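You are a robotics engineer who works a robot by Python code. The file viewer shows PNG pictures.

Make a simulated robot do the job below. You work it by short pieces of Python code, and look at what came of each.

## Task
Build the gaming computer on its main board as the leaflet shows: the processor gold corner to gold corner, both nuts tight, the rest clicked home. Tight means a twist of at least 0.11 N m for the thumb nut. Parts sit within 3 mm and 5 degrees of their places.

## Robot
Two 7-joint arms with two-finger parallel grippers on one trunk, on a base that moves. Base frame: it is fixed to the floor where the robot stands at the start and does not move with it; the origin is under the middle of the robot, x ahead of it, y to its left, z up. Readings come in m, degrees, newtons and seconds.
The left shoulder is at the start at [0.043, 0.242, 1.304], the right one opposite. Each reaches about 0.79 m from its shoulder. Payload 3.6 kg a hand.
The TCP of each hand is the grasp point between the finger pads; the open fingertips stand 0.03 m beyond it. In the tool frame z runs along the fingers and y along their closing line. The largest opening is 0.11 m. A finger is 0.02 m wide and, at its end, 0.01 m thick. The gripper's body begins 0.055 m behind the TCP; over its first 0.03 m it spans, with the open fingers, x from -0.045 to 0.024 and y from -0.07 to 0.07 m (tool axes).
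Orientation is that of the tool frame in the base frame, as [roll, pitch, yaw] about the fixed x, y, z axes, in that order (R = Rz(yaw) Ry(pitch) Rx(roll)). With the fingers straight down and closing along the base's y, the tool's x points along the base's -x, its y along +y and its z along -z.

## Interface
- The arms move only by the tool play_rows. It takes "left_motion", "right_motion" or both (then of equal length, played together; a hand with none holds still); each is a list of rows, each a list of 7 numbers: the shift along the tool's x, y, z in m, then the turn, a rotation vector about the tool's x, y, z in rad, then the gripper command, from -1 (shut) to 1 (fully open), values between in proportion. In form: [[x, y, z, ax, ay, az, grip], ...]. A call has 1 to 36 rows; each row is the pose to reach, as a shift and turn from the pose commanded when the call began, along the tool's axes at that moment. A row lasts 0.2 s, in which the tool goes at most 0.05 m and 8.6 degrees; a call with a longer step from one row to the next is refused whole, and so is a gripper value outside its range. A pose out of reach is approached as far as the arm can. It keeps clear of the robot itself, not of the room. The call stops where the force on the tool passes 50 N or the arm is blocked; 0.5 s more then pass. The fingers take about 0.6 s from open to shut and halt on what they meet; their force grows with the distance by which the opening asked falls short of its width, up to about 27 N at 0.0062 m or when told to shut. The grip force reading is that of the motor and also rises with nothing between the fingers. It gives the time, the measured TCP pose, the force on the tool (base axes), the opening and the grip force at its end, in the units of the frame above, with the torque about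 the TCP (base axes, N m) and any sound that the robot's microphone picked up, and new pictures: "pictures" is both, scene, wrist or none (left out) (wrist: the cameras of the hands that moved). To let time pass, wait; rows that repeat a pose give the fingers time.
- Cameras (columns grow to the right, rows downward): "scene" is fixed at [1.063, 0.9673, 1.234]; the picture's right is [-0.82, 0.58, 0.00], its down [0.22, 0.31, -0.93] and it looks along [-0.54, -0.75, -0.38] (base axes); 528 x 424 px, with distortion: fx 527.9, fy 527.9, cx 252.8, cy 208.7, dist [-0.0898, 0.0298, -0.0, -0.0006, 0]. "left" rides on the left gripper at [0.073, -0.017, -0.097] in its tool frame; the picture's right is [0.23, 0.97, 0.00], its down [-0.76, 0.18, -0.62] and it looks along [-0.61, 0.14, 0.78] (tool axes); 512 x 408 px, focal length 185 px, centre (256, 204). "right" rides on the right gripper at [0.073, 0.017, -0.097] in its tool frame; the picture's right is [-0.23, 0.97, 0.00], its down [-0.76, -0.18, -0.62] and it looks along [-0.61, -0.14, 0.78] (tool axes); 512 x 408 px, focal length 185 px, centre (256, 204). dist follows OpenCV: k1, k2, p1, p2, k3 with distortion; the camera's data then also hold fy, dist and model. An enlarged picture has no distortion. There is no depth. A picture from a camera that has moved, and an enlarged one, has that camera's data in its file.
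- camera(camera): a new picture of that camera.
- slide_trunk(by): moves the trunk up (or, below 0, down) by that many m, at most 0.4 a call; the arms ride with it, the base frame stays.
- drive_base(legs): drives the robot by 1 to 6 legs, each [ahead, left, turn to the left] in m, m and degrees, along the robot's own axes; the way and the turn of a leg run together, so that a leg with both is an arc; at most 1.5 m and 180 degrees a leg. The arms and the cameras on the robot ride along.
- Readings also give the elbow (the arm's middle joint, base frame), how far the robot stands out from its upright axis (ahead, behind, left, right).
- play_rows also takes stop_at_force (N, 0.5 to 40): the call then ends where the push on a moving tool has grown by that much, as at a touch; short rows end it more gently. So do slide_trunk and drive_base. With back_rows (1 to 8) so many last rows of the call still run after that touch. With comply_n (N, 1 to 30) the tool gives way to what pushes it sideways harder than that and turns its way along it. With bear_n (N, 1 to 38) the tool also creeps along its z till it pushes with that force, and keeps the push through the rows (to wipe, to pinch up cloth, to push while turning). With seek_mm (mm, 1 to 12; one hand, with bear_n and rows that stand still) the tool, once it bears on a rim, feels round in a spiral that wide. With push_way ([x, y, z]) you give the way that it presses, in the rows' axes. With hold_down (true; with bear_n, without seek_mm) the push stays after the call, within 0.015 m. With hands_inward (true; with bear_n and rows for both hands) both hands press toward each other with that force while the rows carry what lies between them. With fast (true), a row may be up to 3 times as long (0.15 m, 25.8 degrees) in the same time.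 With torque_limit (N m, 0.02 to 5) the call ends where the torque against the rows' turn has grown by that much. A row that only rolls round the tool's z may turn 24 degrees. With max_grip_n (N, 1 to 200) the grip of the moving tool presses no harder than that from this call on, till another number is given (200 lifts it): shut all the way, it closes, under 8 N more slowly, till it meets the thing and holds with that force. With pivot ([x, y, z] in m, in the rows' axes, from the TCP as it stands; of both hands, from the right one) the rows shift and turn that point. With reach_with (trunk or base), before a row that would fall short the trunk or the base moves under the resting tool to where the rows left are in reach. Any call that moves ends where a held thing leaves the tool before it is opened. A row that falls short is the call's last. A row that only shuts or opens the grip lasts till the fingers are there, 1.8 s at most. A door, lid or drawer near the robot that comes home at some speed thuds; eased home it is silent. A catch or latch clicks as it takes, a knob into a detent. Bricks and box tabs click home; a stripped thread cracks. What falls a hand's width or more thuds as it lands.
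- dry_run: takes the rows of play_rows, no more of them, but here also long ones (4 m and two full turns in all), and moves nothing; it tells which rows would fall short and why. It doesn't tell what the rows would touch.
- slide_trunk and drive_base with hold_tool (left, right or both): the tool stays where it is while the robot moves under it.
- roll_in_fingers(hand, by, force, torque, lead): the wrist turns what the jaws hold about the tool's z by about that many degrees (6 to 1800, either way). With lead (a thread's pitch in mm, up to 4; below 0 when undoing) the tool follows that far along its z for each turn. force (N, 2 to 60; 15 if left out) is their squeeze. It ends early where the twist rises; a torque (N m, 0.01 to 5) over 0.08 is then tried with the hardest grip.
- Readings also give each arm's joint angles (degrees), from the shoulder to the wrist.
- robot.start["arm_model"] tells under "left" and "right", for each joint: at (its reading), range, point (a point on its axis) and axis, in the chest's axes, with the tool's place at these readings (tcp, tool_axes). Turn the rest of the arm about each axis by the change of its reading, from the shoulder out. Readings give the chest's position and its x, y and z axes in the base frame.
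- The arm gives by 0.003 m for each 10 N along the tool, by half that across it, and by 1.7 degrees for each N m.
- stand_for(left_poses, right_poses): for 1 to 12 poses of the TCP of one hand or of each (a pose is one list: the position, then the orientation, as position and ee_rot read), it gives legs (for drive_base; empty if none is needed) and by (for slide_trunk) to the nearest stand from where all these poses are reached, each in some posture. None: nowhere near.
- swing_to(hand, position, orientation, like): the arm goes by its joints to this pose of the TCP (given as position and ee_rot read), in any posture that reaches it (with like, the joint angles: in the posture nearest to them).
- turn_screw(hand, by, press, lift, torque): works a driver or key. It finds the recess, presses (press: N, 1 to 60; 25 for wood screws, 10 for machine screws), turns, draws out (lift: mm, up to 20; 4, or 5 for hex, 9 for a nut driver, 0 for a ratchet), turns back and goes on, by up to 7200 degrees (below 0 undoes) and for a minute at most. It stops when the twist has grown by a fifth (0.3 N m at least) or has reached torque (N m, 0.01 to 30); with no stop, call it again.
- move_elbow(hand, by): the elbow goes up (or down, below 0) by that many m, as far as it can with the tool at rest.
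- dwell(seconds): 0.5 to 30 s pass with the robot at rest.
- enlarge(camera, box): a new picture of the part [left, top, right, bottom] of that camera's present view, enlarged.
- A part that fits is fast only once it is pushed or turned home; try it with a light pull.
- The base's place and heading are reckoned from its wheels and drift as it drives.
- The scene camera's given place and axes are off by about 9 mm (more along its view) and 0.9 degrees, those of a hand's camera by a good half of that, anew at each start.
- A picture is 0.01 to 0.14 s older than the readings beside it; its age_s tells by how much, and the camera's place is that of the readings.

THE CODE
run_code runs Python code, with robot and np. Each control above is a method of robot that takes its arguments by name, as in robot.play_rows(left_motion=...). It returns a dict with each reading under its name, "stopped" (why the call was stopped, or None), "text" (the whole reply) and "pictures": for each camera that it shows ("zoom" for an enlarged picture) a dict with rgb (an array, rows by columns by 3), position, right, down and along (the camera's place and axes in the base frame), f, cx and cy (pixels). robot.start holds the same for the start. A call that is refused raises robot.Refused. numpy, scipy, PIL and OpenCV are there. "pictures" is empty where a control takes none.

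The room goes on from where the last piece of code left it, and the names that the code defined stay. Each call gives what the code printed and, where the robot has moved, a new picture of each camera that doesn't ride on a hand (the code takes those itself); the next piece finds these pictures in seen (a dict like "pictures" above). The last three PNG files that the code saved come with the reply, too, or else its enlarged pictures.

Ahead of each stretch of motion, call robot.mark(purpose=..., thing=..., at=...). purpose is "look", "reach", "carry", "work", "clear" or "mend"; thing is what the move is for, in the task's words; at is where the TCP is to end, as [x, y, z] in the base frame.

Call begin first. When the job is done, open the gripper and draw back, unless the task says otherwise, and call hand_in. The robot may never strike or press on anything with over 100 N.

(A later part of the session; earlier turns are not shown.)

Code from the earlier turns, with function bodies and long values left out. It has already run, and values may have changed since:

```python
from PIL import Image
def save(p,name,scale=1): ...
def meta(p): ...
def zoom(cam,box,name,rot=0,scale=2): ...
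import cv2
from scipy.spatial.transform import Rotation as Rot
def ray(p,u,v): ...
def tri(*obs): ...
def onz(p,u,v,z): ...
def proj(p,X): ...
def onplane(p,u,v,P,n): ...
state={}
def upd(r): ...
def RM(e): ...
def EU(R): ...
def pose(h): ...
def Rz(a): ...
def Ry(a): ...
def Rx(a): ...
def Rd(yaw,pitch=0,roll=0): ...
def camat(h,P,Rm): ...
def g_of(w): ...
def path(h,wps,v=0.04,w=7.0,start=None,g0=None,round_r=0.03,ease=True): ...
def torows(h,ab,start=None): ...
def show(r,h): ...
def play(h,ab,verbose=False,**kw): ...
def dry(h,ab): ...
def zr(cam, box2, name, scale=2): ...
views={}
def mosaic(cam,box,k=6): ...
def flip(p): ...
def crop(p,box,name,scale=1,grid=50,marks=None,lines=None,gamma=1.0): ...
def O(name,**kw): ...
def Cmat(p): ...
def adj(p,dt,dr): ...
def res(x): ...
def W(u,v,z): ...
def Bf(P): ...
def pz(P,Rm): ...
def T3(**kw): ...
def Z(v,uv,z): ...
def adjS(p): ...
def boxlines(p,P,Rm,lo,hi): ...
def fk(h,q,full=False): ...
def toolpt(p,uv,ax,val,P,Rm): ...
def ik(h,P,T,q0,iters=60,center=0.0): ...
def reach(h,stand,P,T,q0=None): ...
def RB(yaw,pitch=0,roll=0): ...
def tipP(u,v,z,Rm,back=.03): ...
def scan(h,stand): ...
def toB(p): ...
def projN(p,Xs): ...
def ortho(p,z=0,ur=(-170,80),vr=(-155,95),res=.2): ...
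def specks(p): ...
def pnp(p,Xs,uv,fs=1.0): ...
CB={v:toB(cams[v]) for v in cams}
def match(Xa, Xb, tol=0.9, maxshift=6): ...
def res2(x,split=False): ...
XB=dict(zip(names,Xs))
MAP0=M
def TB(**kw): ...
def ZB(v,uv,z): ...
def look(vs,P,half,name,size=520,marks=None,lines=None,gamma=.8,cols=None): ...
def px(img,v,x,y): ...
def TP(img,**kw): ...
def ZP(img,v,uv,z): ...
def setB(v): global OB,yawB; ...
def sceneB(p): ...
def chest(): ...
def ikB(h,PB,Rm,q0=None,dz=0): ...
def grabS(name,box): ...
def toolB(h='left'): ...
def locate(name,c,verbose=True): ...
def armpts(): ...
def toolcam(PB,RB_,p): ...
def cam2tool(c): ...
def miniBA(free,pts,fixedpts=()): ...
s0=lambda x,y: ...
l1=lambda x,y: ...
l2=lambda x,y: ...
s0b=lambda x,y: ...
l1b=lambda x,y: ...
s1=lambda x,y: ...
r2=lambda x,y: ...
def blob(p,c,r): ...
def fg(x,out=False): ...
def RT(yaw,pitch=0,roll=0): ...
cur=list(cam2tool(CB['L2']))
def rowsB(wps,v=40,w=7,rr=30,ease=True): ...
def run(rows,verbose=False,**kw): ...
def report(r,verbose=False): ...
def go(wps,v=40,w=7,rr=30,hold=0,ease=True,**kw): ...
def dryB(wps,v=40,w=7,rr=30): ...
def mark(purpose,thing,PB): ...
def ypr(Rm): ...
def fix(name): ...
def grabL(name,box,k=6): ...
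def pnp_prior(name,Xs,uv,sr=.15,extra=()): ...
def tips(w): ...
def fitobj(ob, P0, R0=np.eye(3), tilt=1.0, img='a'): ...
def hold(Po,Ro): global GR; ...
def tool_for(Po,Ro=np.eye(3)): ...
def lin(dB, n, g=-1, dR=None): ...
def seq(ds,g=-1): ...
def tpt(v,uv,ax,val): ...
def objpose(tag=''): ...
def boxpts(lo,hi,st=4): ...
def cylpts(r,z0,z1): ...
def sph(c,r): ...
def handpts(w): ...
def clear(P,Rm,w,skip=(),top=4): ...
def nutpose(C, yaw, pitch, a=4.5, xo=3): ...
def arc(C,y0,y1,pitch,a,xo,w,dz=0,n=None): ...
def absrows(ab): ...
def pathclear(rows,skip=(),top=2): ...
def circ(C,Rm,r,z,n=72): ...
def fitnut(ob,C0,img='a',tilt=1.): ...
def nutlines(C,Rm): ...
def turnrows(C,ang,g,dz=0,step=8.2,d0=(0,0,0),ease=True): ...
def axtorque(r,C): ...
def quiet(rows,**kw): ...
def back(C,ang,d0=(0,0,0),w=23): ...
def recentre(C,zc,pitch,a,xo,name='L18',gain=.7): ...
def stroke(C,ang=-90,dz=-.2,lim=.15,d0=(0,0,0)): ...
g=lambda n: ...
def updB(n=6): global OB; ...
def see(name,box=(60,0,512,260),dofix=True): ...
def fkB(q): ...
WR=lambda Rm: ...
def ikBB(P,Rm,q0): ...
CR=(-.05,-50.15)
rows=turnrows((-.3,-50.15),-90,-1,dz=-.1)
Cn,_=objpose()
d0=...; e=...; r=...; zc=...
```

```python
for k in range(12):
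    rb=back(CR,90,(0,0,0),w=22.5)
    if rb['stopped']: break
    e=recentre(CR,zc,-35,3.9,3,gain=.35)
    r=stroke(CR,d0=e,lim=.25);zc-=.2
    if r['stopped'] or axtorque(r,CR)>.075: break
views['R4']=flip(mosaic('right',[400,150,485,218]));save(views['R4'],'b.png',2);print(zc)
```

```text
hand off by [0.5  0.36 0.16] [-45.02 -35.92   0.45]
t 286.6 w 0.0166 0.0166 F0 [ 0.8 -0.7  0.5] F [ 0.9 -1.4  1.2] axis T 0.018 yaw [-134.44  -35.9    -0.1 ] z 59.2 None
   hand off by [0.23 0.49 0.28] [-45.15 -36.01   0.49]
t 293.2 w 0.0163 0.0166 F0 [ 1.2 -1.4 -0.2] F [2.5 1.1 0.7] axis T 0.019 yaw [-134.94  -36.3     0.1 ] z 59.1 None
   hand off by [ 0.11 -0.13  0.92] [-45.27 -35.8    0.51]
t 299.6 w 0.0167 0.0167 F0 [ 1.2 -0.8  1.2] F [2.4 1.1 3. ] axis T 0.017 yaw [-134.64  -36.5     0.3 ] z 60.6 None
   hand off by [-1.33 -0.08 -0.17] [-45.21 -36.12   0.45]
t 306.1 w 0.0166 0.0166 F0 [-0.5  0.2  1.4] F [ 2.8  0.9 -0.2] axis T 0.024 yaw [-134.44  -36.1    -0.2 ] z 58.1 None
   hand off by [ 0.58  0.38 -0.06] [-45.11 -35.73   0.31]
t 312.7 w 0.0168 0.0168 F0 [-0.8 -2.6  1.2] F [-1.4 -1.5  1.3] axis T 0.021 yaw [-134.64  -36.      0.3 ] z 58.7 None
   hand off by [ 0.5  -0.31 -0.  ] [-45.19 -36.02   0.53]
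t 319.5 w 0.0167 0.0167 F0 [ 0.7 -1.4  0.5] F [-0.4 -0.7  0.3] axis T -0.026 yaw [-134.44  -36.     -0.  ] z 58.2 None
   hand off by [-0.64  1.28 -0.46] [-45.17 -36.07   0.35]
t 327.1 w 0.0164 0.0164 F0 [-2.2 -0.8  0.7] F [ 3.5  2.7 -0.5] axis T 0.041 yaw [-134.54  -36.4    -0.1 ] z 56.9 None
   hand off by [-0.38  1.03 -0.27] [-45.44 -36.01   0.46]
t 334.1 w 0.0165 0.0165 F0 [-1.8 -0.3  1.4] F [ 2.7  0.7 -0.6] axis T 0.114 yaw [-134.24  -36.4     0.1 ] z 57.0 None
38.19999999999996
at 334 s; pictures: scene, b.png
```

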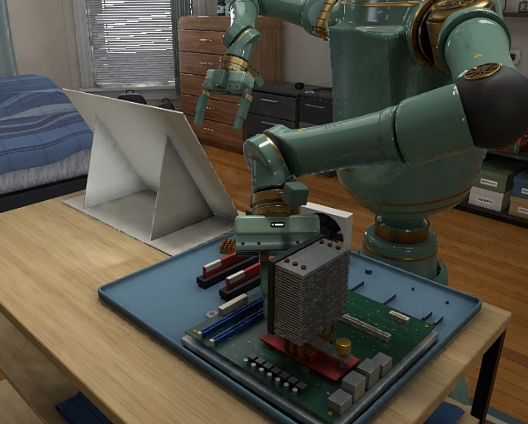

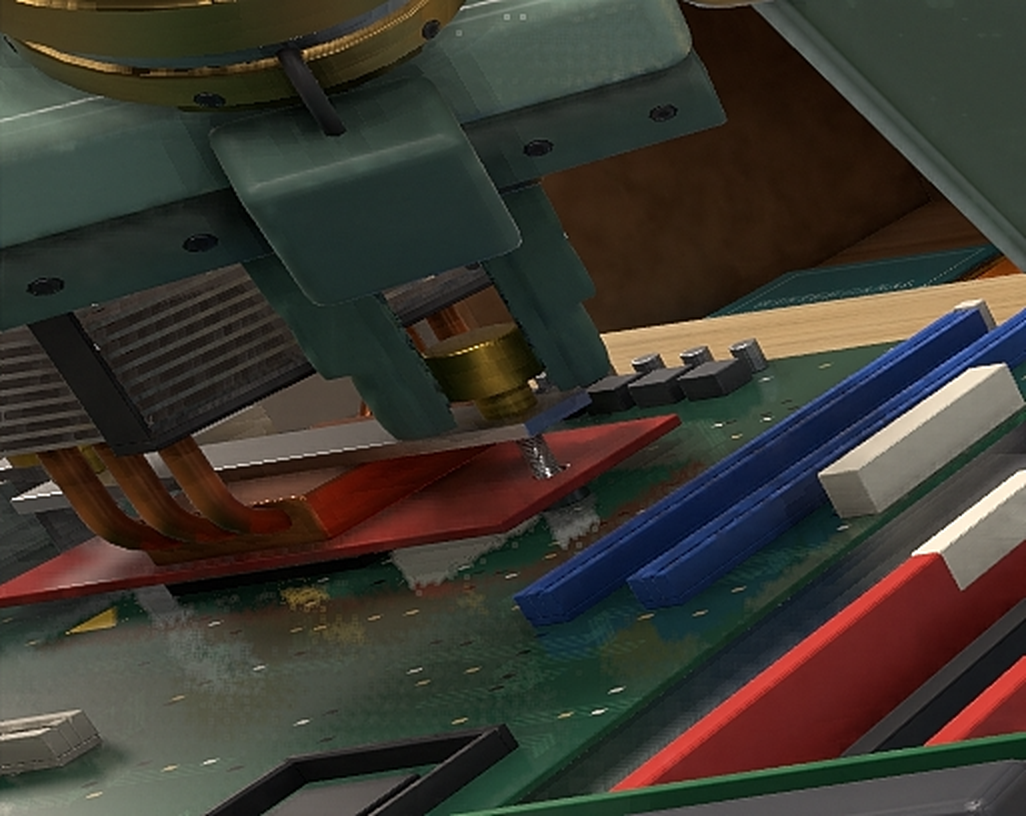

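```python
rb=back(CR,45,(0,0,0),w=22.5)
e=recentre(CR,38.1,-35,3.9,3,gain=.35)
r0=quiet([[float(x) for x in cur[1].T@e/1000]+[0,0,0,-1]])
g('La')
r=quiet(turnrows(CR,-20,-1,step=7),torque_limit=.35);report(r);print(axtorque(r,CR))
g('Lb')
im=np.hstack([CB['La']['rgb'],CB['Lb']['rgb']]);Image.fromarray(im).resize((int(im.shape[1]*1.5),int(im.shape[0]*1.5))).save('a.png')
```

```text
hand off by [-1.19  0.38  0.01] [-89.77 -35.97   0.22]
t 337.9 stopped: None | read [ -5.3 -67.   58.2] est [ -6.  -66.9  57.5] F [ 3.1 -0.5  1.5] T [-0.04 -0.27  0.01] w 0.0157 gf 26.7 q [82.2, 56.6, -96.4, 99.0, 102.8, -127.9, 12.8] elbow [-140.   81.  302.]
0.06432262593117896
at 338 s; pictures: scene, a.png
```

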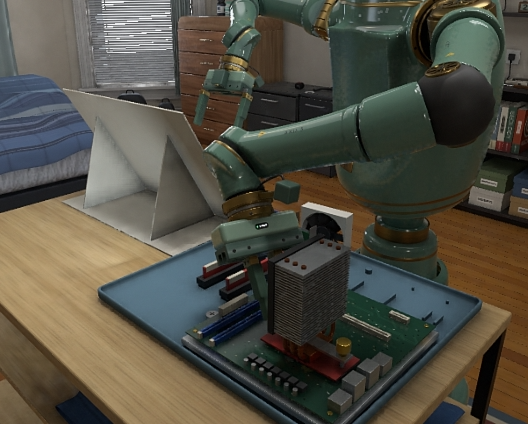

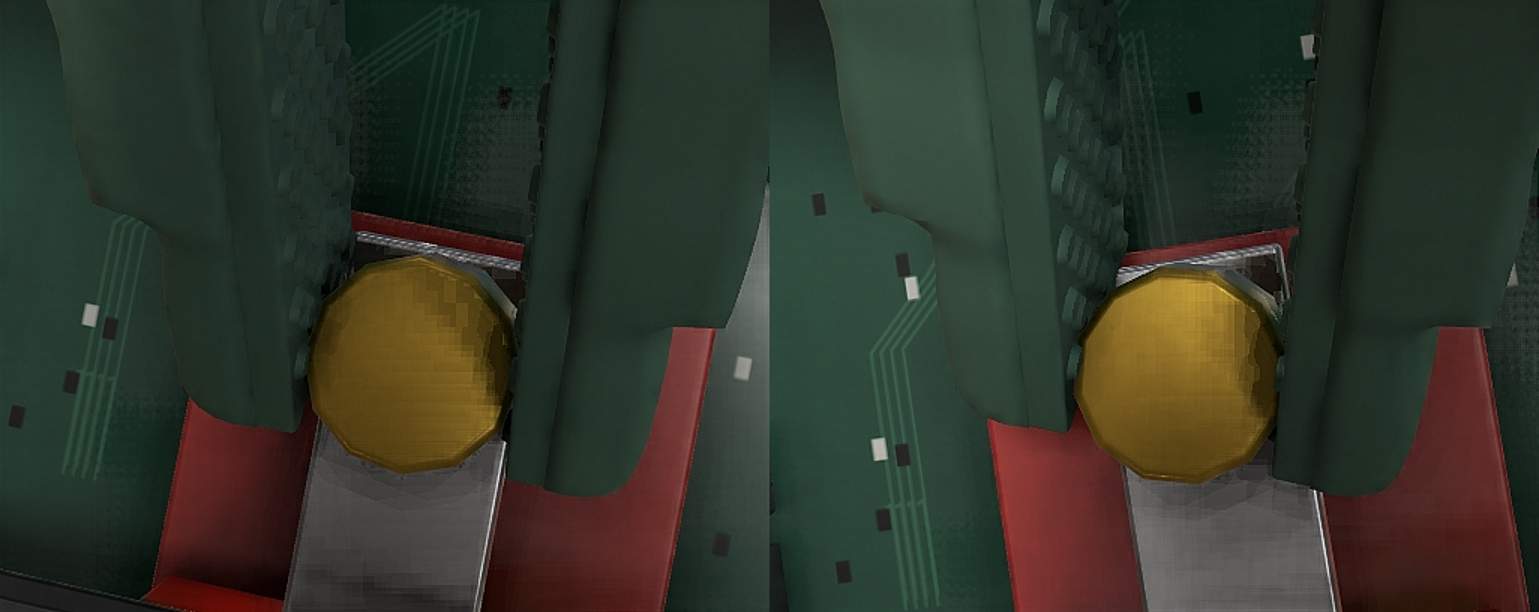

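```python
for k in range(3):
    r=quiet(turnrows(CR,-8,-1,step=8.4,d0=(.3,0,0) if k==0 else (0,0,0)));report(r);print('axis torque %.3f'%axtorque(r,CR))
```

```text
t 338.5 stopped: None | read [ -6.4 -65.4  58.7] est [ -7.9 -65.9  57.5] F [2.5 0.6 2.3] T [ 0.   -0.09  0.12] w 0.0167 gf 26.7 q [80.7, 58.9, -95.3, 103.5, 96.9, -125.5, 6.3] elbow [-147.   95.  303.]
axis torque 0.156
t 339.0 stopped: None | read [ -8.4 -63.5  56.5] est [-10.1 -64.7  57.5] F [ 1.2 -0.   2. ] T [-0.03 -0.12  0.12] w 0.0163 gf 27.1 q [79.1, 61.4, -94.3, 107.7, 90.6, -122.0, -1.5] elbow [-152.  107.  305.]
axis torque 0.138
t 339.7 stopped: None | read [-11.2 -61.3  57.4] est [-12.  -63.2  57.5] F [0.8 1.  1.8] T [-0.07 -0.13  0.07] w 0.0165 gf 27.4 q [77.6, 63.9, -93.8, 111.6, 84.1, -118.1, -9.5] elbow [-158.  123.  304.]
axis torque 0.069
at 340 s; pictures: scene
```

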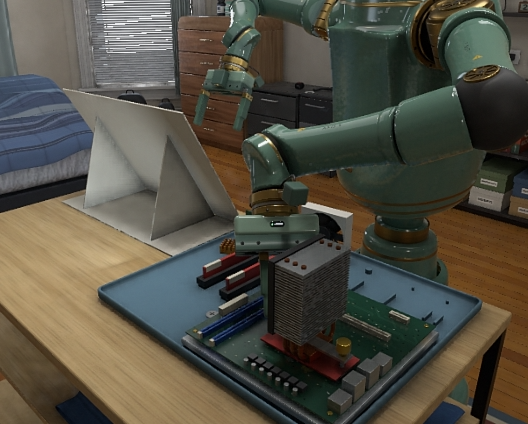

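```python
mark('clear','second thumb nut',cur[0]+[-20,-20,160]);HELD=0
r=run([[0,0,0,0,0,0,g_of(.023)]]*1)
wps=[(cur[0]+[-4,-10,14],cur[1],24,8),(cur[0]+[-14,-26,26],cur[1],40,14)];pathclear(rowsB(wps,rr=5))
r=go(wps,rr=5)
r=upd(robot.slide_trunk(by=0.13));cur[0]=cur[0]+[0,0,130];report(r);print(state['chest position'],state['chest axes'])
see('L24',(0,0,512,290));save(CB['L24'],'a.png',.45)
fanC=np.array([-271.75,-177.3]);Rf=RT(6.8)
Pf=np.array([fanC[0],fanC[1],34])+Rz(6.8)@np.array([5,0,0]);print(Pf)
wps=[((-150,-140,190),RT(-60,-12),90),(Pf+[0,0,105],Rf,110),(Pf+[0,0,45],Rf,110,20)];pathclear(rowsB(wps));dryB(wps);dryB(wps+[(Pf,Rf,110)])
print(clear(Pf,Rf,110,skip=('fanT',)))
```

```text
t 340.6 stopped: None | read [-12.5 -61.8  57.2] est [-12.  -63.2  57.5] F [ 0.6 -0.2  0.9] T [ 0.03  0.04 -0.02] w 0.0226 gf 0.1 q [77.6, 64.0, -93.8, 111.7, 84.0, -117.9, -9.6] elbow [-159.  123.  302.]
clearance [(4.8, 'tips', 'frB', 0), (7.0, 'tips', 'frB', 1), (11.7, 'tips', 'frB', 2), (19.3, 'tips', 'frB', 3)]
t 342.2 stopped: None | read [-24.5 -88.7  83.2] est [-26.  -89.2  83.5] F [-0.8 -0.2 -0.5] T [-0.02  0.04  0.  ] w 0.0401 gf 0.0 q [81.5, 61.3, -93.8, 114.8, 92.8, -126.7, -2.0] elbow [-151.  107.  310.]
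t 344.2 stopped: None | read [-24.1 -88.7 212.7] est [-26.  -89.2 213.5] F [-0.6 -0.4 -0.4] T [ 0.03 -0.01  0.  ] w 0.0401 gf 0.1 q [71.7, 57.1, -86.7, 106.7, 91.1, -127.2, -7.4] elbow [-172.  103.  421.]
[0.1464, 0.2418, 1.311] [[0.937, -0.3438, -0.0618], [0.3444, 0.9388, -0.0001], [0.058, -0.0212, 0.9981]]
L24 specks 41 median err 0.11 spread [229. 221.]
seen [-26.5  -89.17 212.56] [-134.02  -36.04    0.26] est was [-25.99 -89.16 213.46] [-133.77  -35.97    0.22]
[-266.7852 -176.708    34.    ]
clearance [(5.6, 'tips', 'fanT', 23), (5.6, 'tips', 'fanT', 24), (5.6, 'tips', 'fanT', 25), (20.3, 'tips', 'fanT', 22)]
26 every row is in reach
27 every row is in reach
[(1.7, 'shank', 'wifiT'), (5.2, 'tips', 'wifiT'), (15.6, 'shank', 'gpuT'), (17.1, 'tips', 'gpuT')]
at 344 s; pictures: scene, a.png
```

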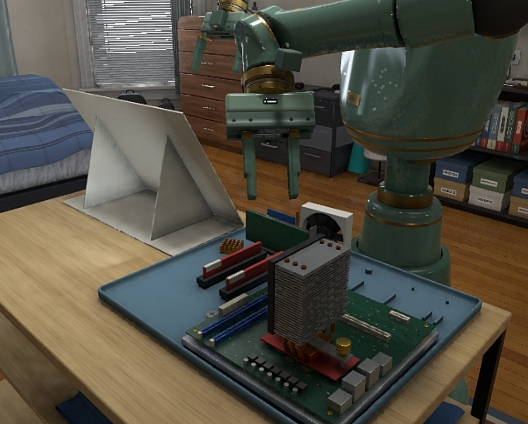

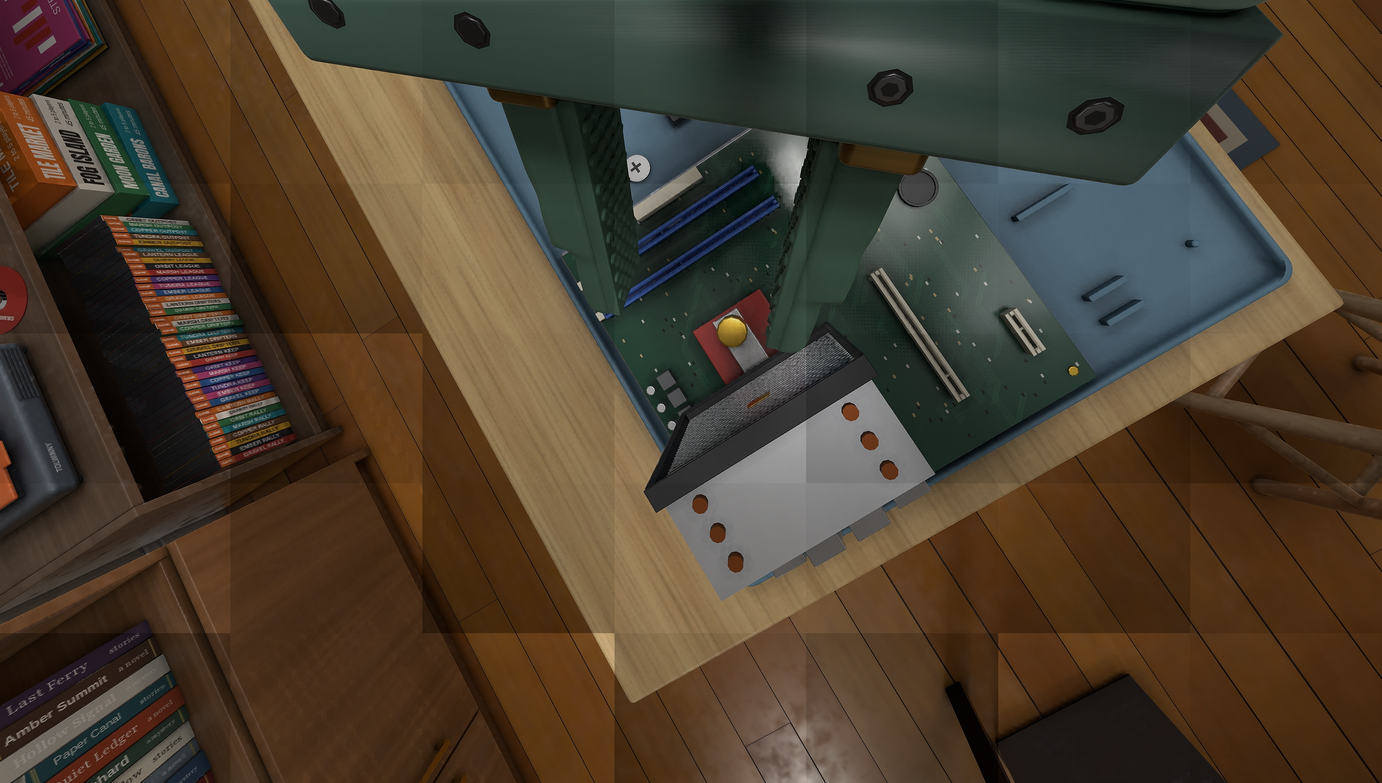

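```python
grabS('S10',[255,225,365,385])
views['R5']=flip(mosaic('right',[380,90,512,230]));c=dict(views['R5']);c.update({k:CB['R3'][k] for k in('position','right','down','along')});locate('R5',c);print(CB['R5']['position'])
look(['L24','S10','R5'],[47,-25,141],12,'a.png',size=600,gamma=.5)
look(['L24','S10','R5'],[-47,-25,141],12,'b.png',size=600,gamma=.5)
look(['L22','S10','R5'],[47,-25,47],12,'c.png',size=600,gamma=.5)
```

```text
R5 few specks 21 1
[-504.7387 -571.8694  350.0776]
L24 origin [1381, 1020] scale 4.317
S10 origin [18, 155] scale 4.762
R5 origin [462, 268] scale 13.333
L24 origin [1846, 729] scale 4.167
S10 origin [329, 9] scale 5.263
R5 origin [282, 361] scale 11.111
L22 origin [1091, 199] scale 3.243
S10 origin [18, 576] scale 5.042
R5 origin [537, 420] scale 13.953
at 344 s; pictures: a.png, b.png, c.png
```

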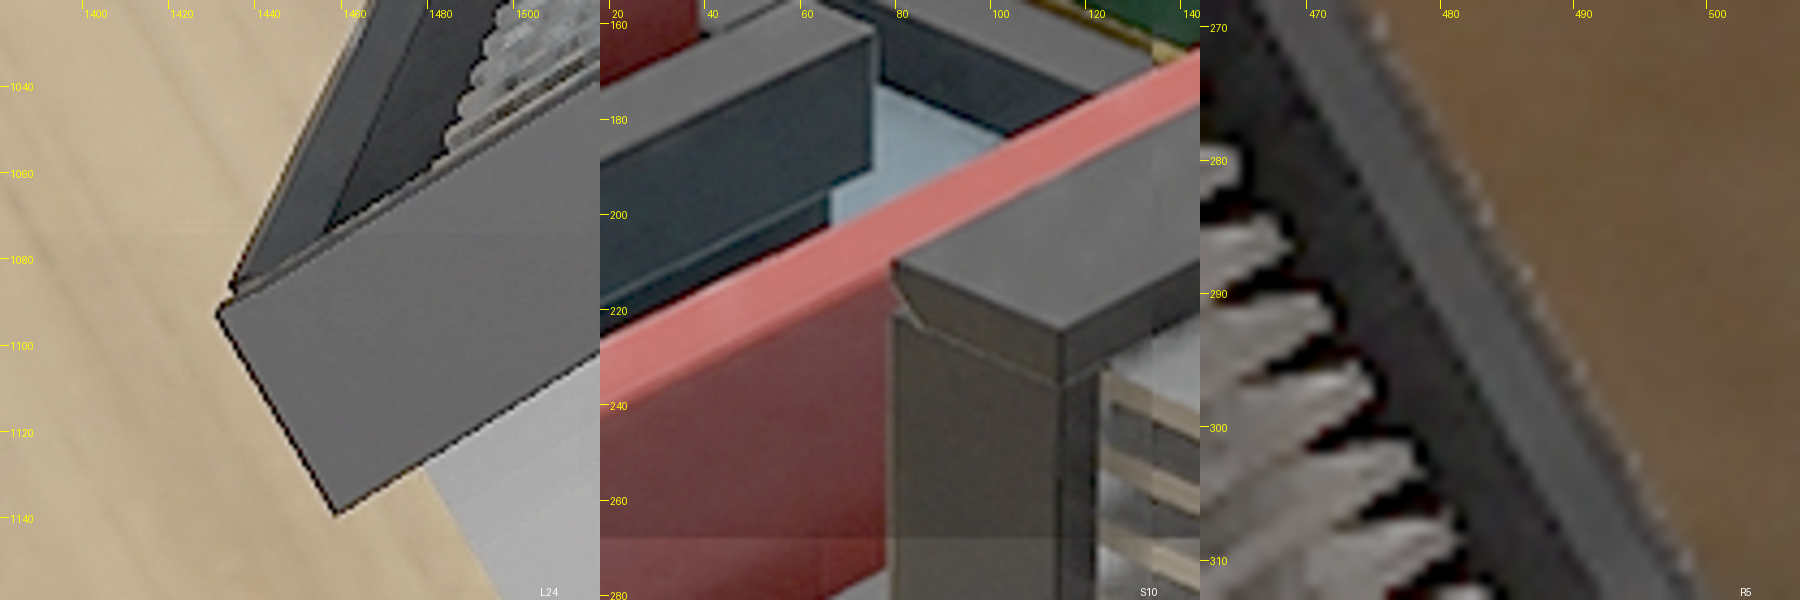

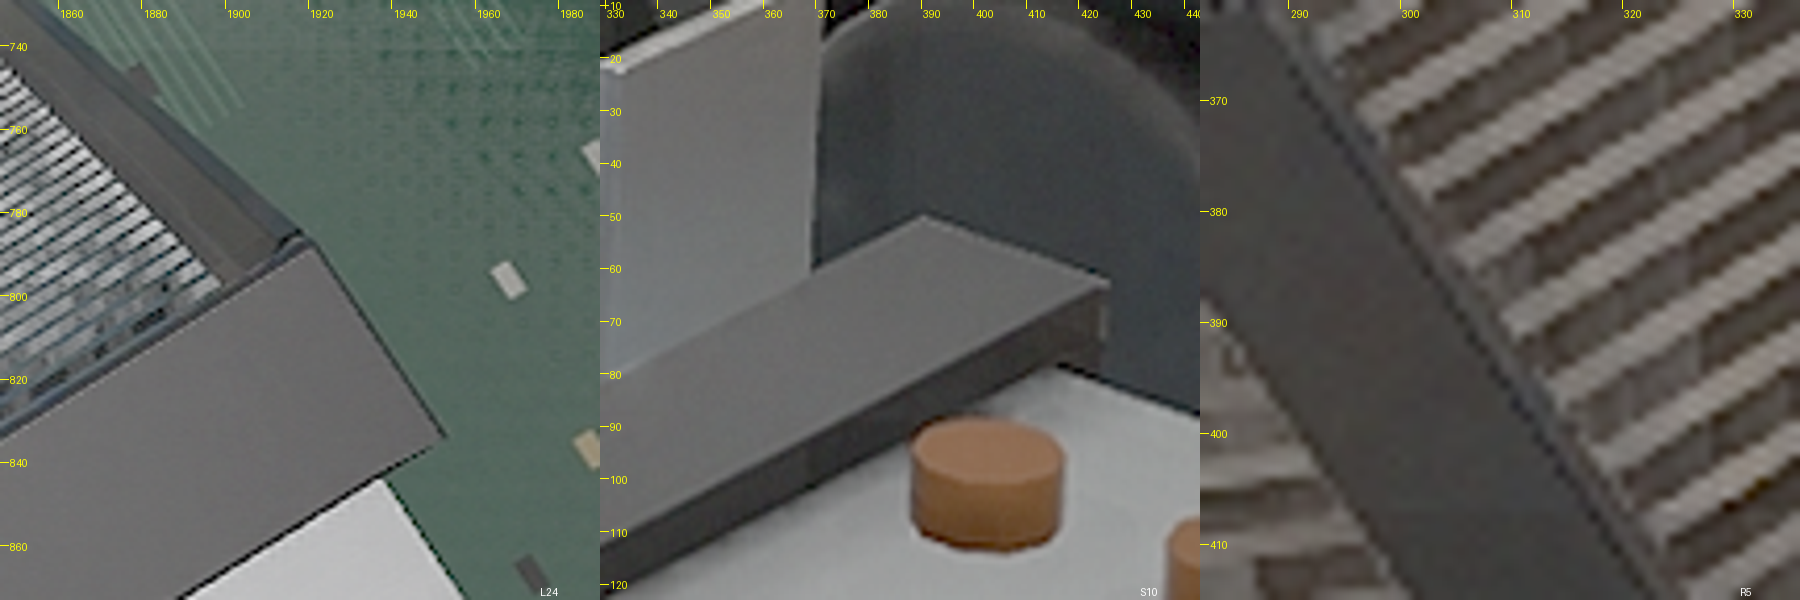

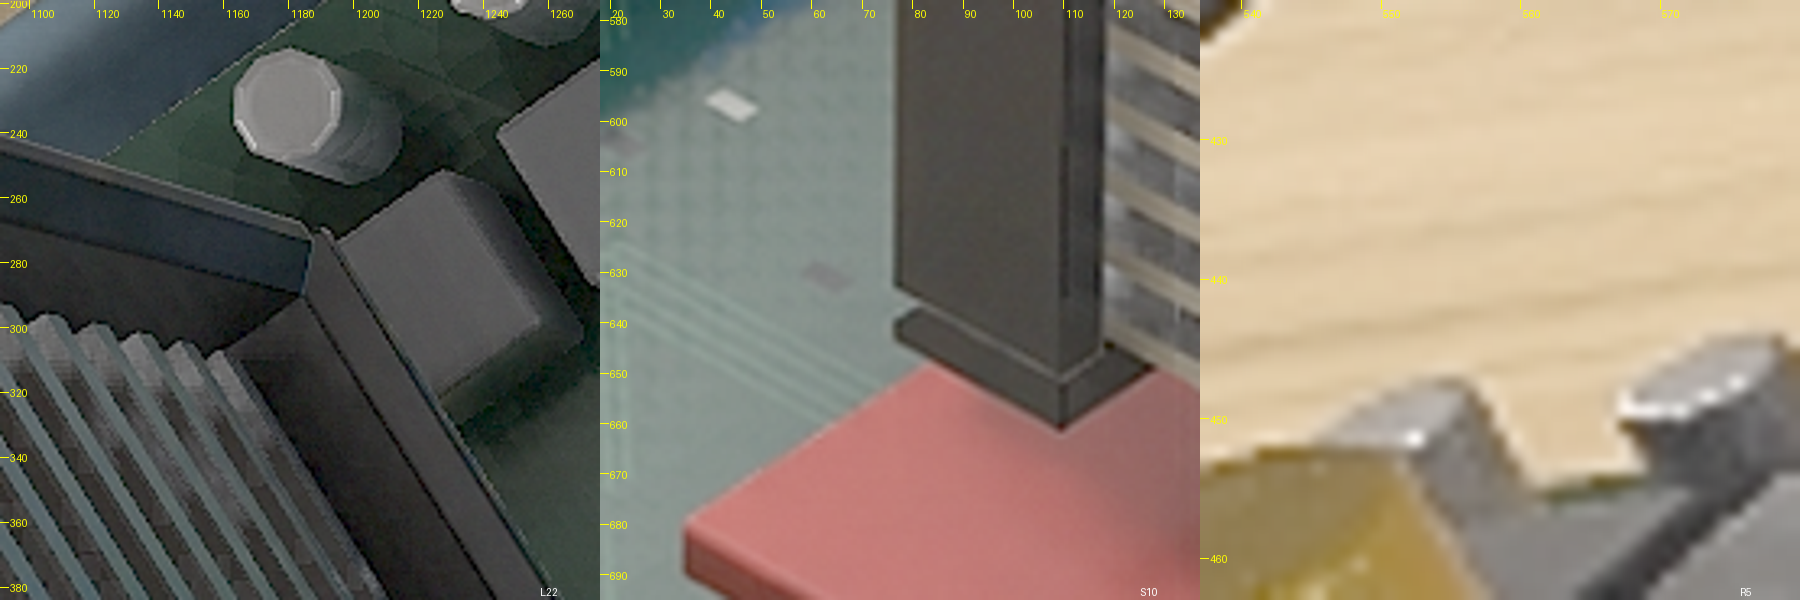

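```python
FR=[TP('a',L24=(218,313),S10=(892,263)),TP('a',L24=(336,514),S10=(1060,331)),TP('b',L24=(313,246),S10=(924,215)),TP('b',L24=(445,438),S10=(1109,286))]
for f_ in FR: print(f_)
print('bottom',onplane(CB['S10'],*px('c','S10',1061,432),FR[1][0],np.array([0,1.,0])),onplane(CB['S10'],*px('c','S10',895,338),FR[0][0],np.array([0,1.,0])))
updB(3)
wps=[((-150,-140,190),RT(-60,-12),80),(Pf+[0,0,105],Rf,103),(Pf+[0,0,72],Rf,103,20)]
mark('reach','fan',Pf)
r=go(wps,w=8)
see('L25',(0,0,512,290));save(CB['L25'],'a.png',.45)
```

```text
(array([ 48.39, -26.01, 143.16]), array([1.2, 1.2]))
(array([ 48.33, -17.17, 143.3 ]), array([1.26, 1.26]))
(array([-49.  , -26.73, 143.62]), array([0.82, 0.82]))
(array([-49.18, -17.79, 143.28]), array([0.9, 0.9]))
bottom [ 46.3219 -17.17    44.4492] [ 46.4263 -26.01    44.596 ]
board shifted by [1.36 1.03 0.46]
t 349.1 stopped: None | read [-266.9 -178.   106.5] est [-266.8 -176.7  106. ] F [1.  0.2 1.1] T [ 0.02 -0.02 -0.02] w 0.102 gf 0.1 q [59.6, 51.9, -96.8, 127.6, 80.0, -92.7, 146.4] elbow [-186.   92.  373.]
L25 specks 17 median err 0.06 spread [ 52. 160.]
seen [-267.86 -175.55  107.15] [ 6.78 -0.04  0.04] est was [-266.79 -176.71  106.  ] [ 6.8  0.  -0. ]
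at 349 s; pictures: scene, a.png
```

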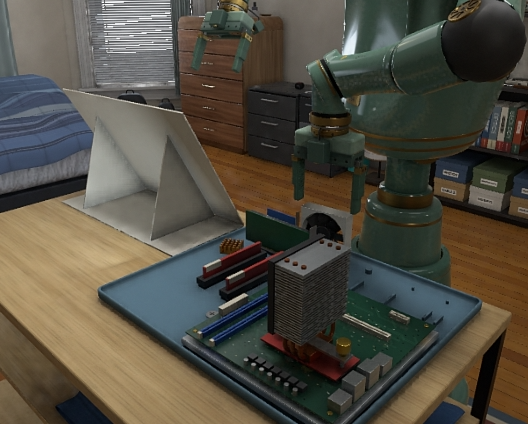

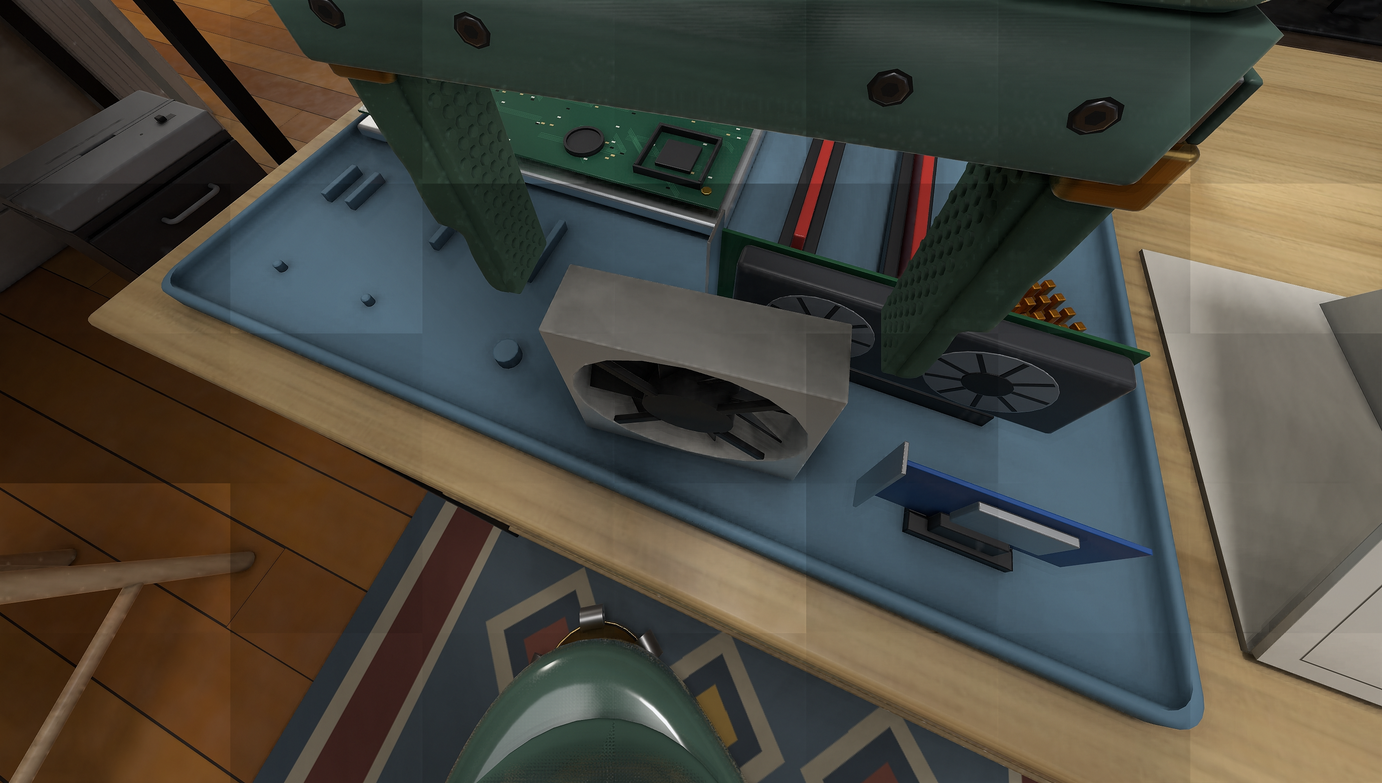

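```python
p=grabS('S11',[90,195,490,424]);old=dict(p)
c=locate('S11',p)
T=Cmat(old)@Cmat(c).T   # new board axes -> old
for Q in[(0,0,0),(-160,80,0),(-160,-140,0),(70,-140,0)]:
    print(Q,(old['position']+T@(np.array(Q)-c['position'])-Q).round(2))
print(np.degrees(Rot.from_matrix(T).as_rotvec()))
A0=views['S0']['rgb'];A1=views['S11']['rgb'];print(A0.shape,A1.shape)
for nm,(x,y) in dict(tray_l=(100,570),tray_r=(2330,650),ram=(700,440),sink=(860,290),fan=(1540,140),screw=(2023,794),screw2=(637,809),ribs=(2060,750),table=(300,1000)).items():
    a0=cv2.cvtColor(A0[y-40:y+40,x-40:x+40],cv2.COLOR_RGB2GRAY).astype(np.float32);a1=cv2.cvtColor(A1[y-40:y+40,x-40:x+40],cv2.COLOR_RGB2GRAY).astype(np.float32)
    print(nm,np.round(cv2.phaseCorrelate(a0,a1,cv2.createHanningWindow((80,80),cv2.CV_32F))[0],2))
crop(CB['S11'],[500,100,1900,1300],'a.png',grid=0)
```

```text
S11 specks 34 median err 0.07 spread [229. 166.]
(0, 0, 0) [-2.11  1.4  -0.02]
(-160, 80, 0) [-2.94 -0.26  0.02]
(-160, -140, 0) [-0.64 -0.28 -0.04]
(70, -140, 0) [-0.64  2.13 -0.06]
[0.0146 0.0065 0.5992]
(1401, 2437, 3) (1401, 2437, 3)
tray_l [ 0.34 -0.18]
tray_r [-0.04 -0.15]
ram [0.01 0.09]
sink [ 0.04 -0.12]
fan [-0.31  1.47]
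screw [ 5.31 -6.04]
screw2 [7.99 2.88]
ribs [ 0.14 -0.12]
table [0.2 0. ]
at 349 s; pictures: a.png
```

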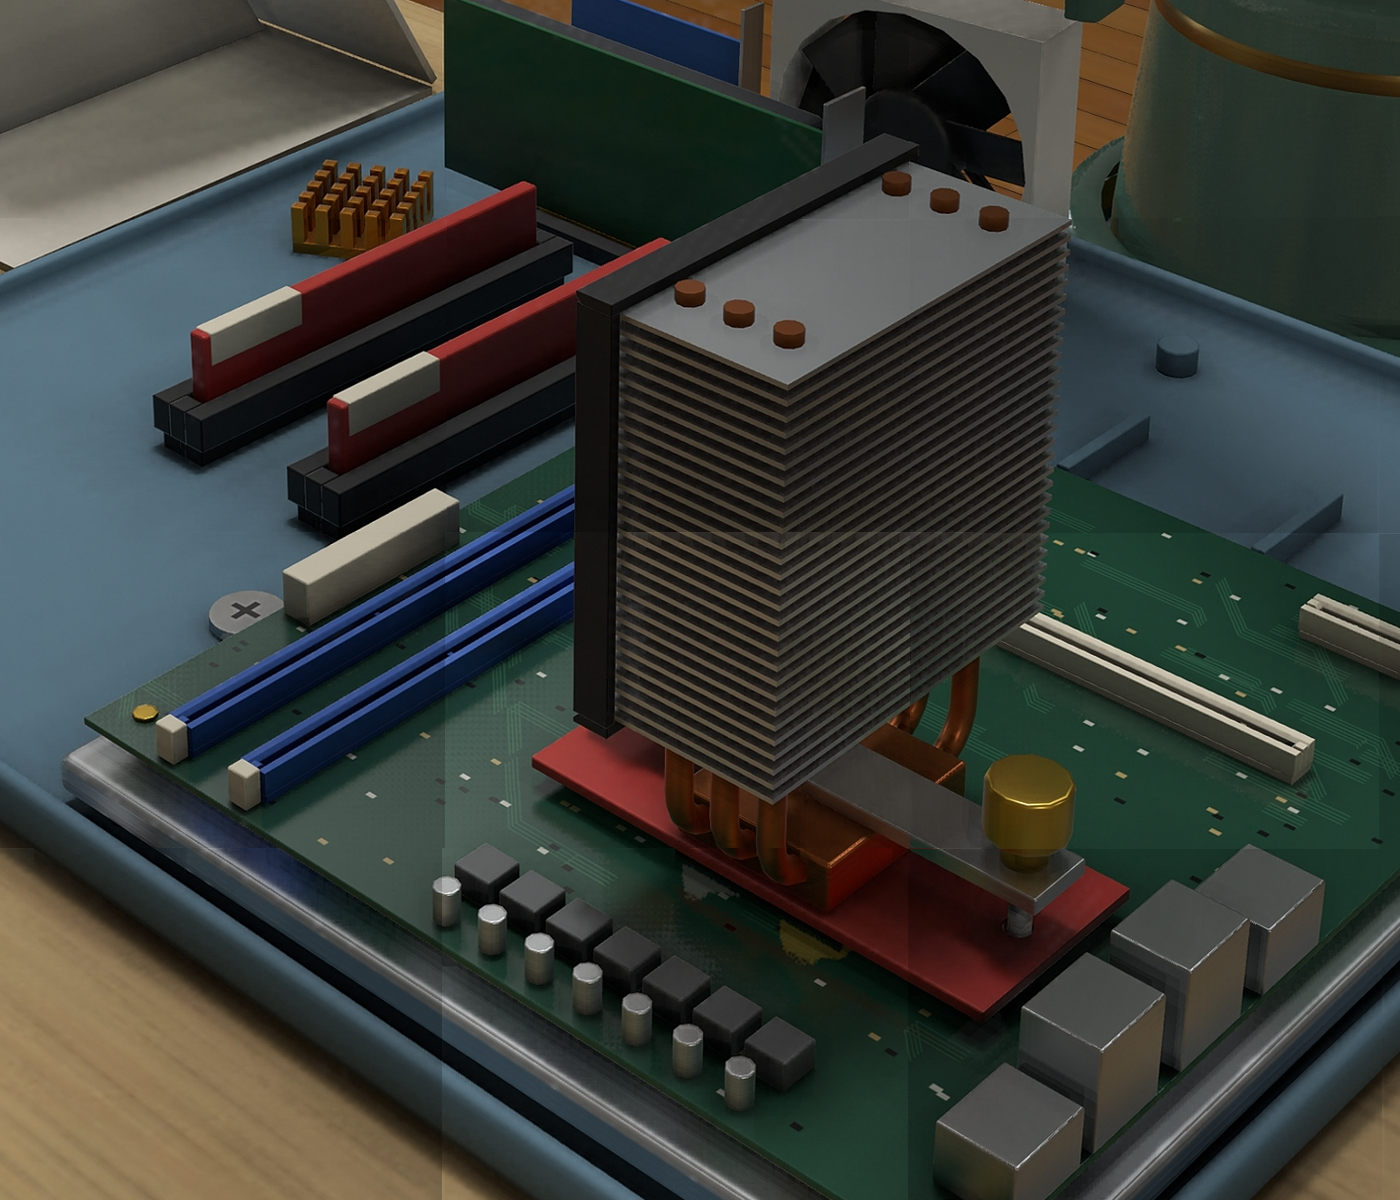

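```python
ST={k:CB['S0'][k].copy() for k in('position','right','down','along')}
def setSC(c):
    global SC,TR,Tt,Tyaw
    M=Cmat(c)@np.stack([ST['right'],ST['down'],ST['along']],1).T;Tyaw=np.degrees(np.arctan2(M[1,0],M[0,0]));TR=Rz(Tyaw)
    # keep the board level: fit the shift at the board's middle
    Q=np.array([-45,-30,0.]);q=ST['position']+M.T@(Q-c['position']);q[2]=0;Tt=Q-TR@q
    SC=dict(position=TR@ST['position']+Tt,**{k:TR@ST[k] for k in('right','down','along')});print('board in tray: socket at',(TR.T@(-Tt)).round(2),'turned %.2f'%-Tyaw)
def t2b(P): return TR@np.array(P,float)+Tt
def sceneB(p): q=dict(p);q.update(SC);return q
def checkboard():
    p=grabS('Sb',[180,265,445,424]);c=locate('Sb',p)
    if c is not None: setSC(c)
setSC(c);CB['S10']=sceneB(views['S10'])
FR=[TB(L24=(1381+218/4.317,1020+313/4.317),S10=(18+292/4.762,155+263/4.762)),TB(L24=(1381+336/4.317,1020+514/4.317),S10=(18+460/4.762,155+331/4.762)),TB(L24=(1846+313/4.167,729+246/4.167),S10=(329+324/5.263,9+215/5.263)),TB(L24=(1846+445/4.167,729+438/4.167),S10=(329+509/5.263,9+286/5.263))]
for f_ in FR: print(f_)
print('bottom',onplane(CB['S10'],18+461/5.042,576+432/5.042,FR[1][0],np.array([0,1.,0])),onplane(CB['S10'],18+295/5.042,576+338/5.042,FR[0][0],np.array([0,1.,0])))
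fn=[ZB('L25',(x/.45,y/.45),67.8) for x,y in[(569,265),(540,329),(848,403),(852,324)]];print(fn,[t2b(XB[k]) for k in('fan_fl','fan_nl','fan_nr','fan_fr')])
print('wifi bracket',ZB('L25',(906/.45,443/.45),42),ZB('L25',(905/.45,472/.45),42))
```

```text
board in tray: socket at [-2.11  1.4   0.  ] turned 0.60
(array([ 49.33, -26.96, 143.03]), array([0.11, 0.11]))
(array([ 49.29, -18.14, 143.17]), array([0.09, 0.09]))
(array([-48.39, -27.41, 143.5 ]), array([0.1, 0.1]))
(array([-48.55, -18.5 , 143.15]), array([0.05, 0.05]))
bottom [ 49.3047 -18.14    45.4652] [ 49.3129 -26.96    45.6081]
[array([-264.68, -128.87,   67.8 ]), array([-288.43, -132.02,   67.8 ]), array([-279.  , -222.79,   67.8 ]), array([-254.31, -220.07,   67.8 ])] [array([-264.4162, -129.3628,   68.0491]), array([-288.5208, -131.5971,   67.8856]), array([-278.6238, -222.5154,   67.0587]), array([-254.4516, -220.0933,   67.4762])]
wifi bracket [-273.91 -246.28   42.  ] [-282.6  -246.77   42.  ]
at 349 s; pictures: none, as the robot has not moved
```

```python
fanC=t2b((-271.75,-177.3,0))[:2];Rf=RT(6.2);Pf=np.array([fanC[0],fanC[1],34])+Rz(6.2)@np.array([5,0,0]);print(Pf)
r=go([(Pf+[0,0,45],Rf,102),(Pf,Rf,102)],v=18,rr=5)
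r=run([[0,0,0,0,0,0,-1]]*2)
if .087<r['left_gripper_width']<.094:
    Rq=RT(-90+.25);Pq=np.array([.45,-39.4-9,106.1])
    wps=[(Pf+[0,0,105],Rf,0,28),((-130,-140,150),RT(-45)),(Pq+[-8,-32,12],Rq),(Pq+[0,-12,0],Rq,0,14),(Pq,Rq,0,7)];HELD=92
    pathclear(rowsB(wps,rr=20),skip=('fanT',));dryB(wps,rr=20)
    mark('carry','fan',Pq+[0,9,0])
    r=go(wps,rr=20,w=8)
    see('L26',(0,0,512,290));grabS('S12',[225,205,365,350])
    save(CB['L26'],'a.png',.45);save(CB['S12'],'b.png',1.2)
```

```text
[-266.5265 -175.3279   34.    ]
t 350.8 stopped: None | read [-265.8 -178.1   32.3] est [-266.5 -175.3   34. ] F [0.1 0.7 0.5] T [ 0.02 -0.01  0.02] w 0.102 gf 0.1 q [51.4, 47.7, -97.7, 115.3, 69.3, -83.1, 138.8] elbow [-206.   76.  336.]
t 351.5 stopped: None | read [-265.4 -177.9   32.4] est [-266.5 -175.3   34. ] F [-0.4  0.8  1.7] T [-0.01  0.05  0.03] w 0.0916 gf 26.9 q [51.4, 47.7, -97.7, 115.3, 69.5, -83.0, 138.6] elbow [-206.   76.  336.]
clearance [(9.0, 'shank', 'frF', 22), (10.1, 'shank', 'frF', 21), (11.4, 'shank', 'wifiT', 0), (13.6, 'shank', 'frF', 20)]
23 every row is in reach
t 356.2 stopped: None | read [  0.5 -48.6 105.5] est [  0.4 -48.4 106.1] F [-0.5  0.1 -0.4] T [0.01 0.01 0.01] w 0.0916 gf 27.3 q [60.3, 61.6, -79.8, 79.4, 100.8, -80.7, -17.1] elbow [-193.  132.  406.]
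L26 specks 15 median err 0.25 spread [199. 148.]
seen [  1.62 -49.49 106.27] [-89.65   0.04  -0.09] est was [  0.45 -48.4  106.1 ] [-89.75  -0.     0.  ]
at 356 s; pictures: scene, a.png, b.png
```

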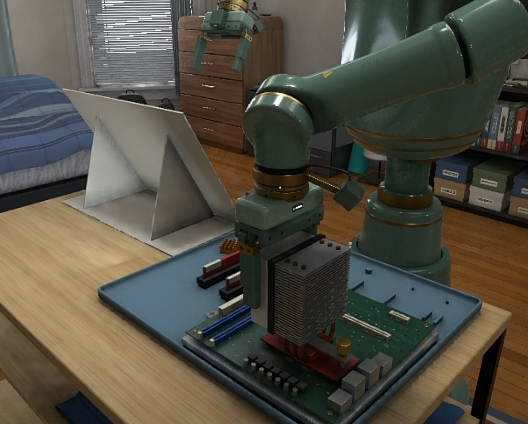

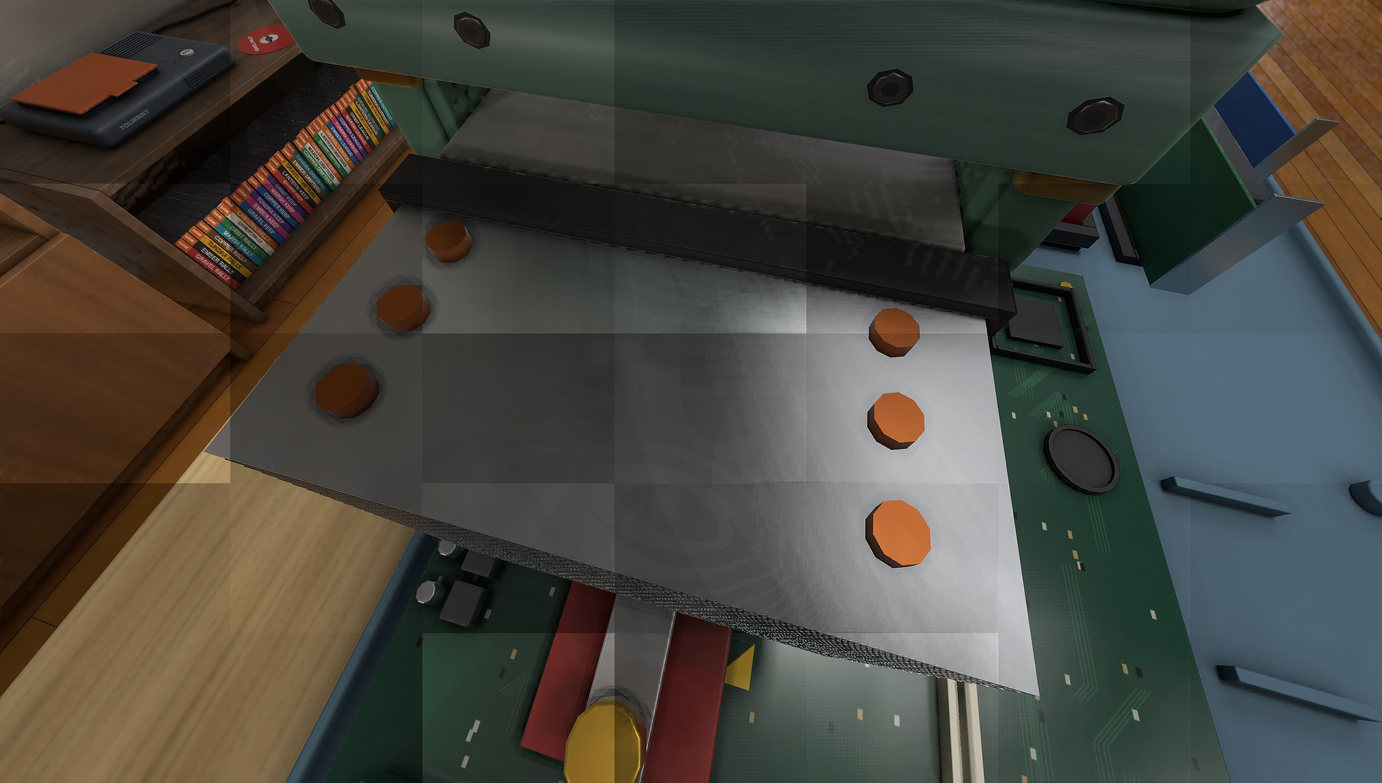

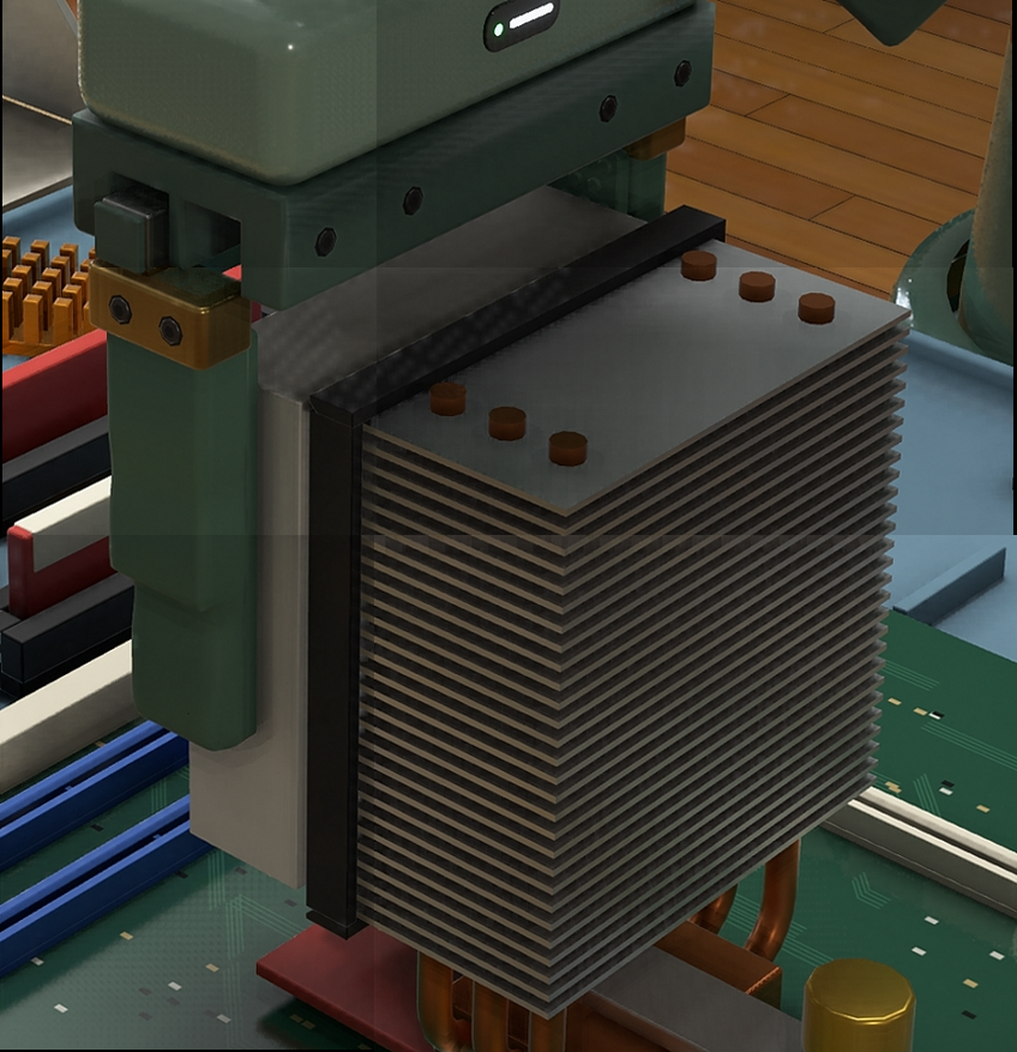

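```python
def seeR(name,box=(350,40,512,230)):
    views[name]=flip(mosaic('right',list(box)));c0=toB(views[name]);c0=adj(c0,dRpos,dRrot);best=None
    for dz in(0,-2,2,-4,4):
        c=adj(c0,np.array([0,0,dz]),np.zeros(3));Xs_,uv=specks(c)
        if len(Xs_)<6: continue
        i,j=match(Xs_,MAP0,tol=1.2,maxshift=12)
        if best is None or len(i)>best[0]: best=(len(i),c,MAP0[j],uv[i])
    if best is None or best[0]<6: print('right camera not located');CB[name]=c0;return None
    c,e=pnp(best[1],best[2],best[3],.3);return locate(name,c)
c0=toB(views['R2']);dRpos=np.array([-3.1,-3.8,-2.6]);dRrot=Rot.from_matrix(Cmat(CB['R2'])@Cmat(c0).T).as_rotvec()
seeR('R6');print(CB['R6']['position'])
look(['S12','L26'],[47,-32,141],12,'a.png',size=650,gamma=.5)
look(['S12','R6'],[47,-42,50],22,'b.png',size=650,gamma=.6)
look(['R6','L26','S12'],[-47,-40,120],32,'c.png',size=600,gamma=.5)
```

```text
R6 specks 34 median err 0.11 spread [216. 211.]
[-500.3756 -572.7572  341.8893]
S12 origin [184, 264] scale 5.159
L26 origin [836, 183] scale 2.234
S12 origin [100, 603] scale 3.009
R6 origin [536, 364] scale 8.125
R6 origin [274, 327] scale 4.196
L26 origin [1710, 258] scale 0.837
S12 origin [365, 105] scale 2.013
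at 356 s; pictures: a.png, b.png, c.png
```

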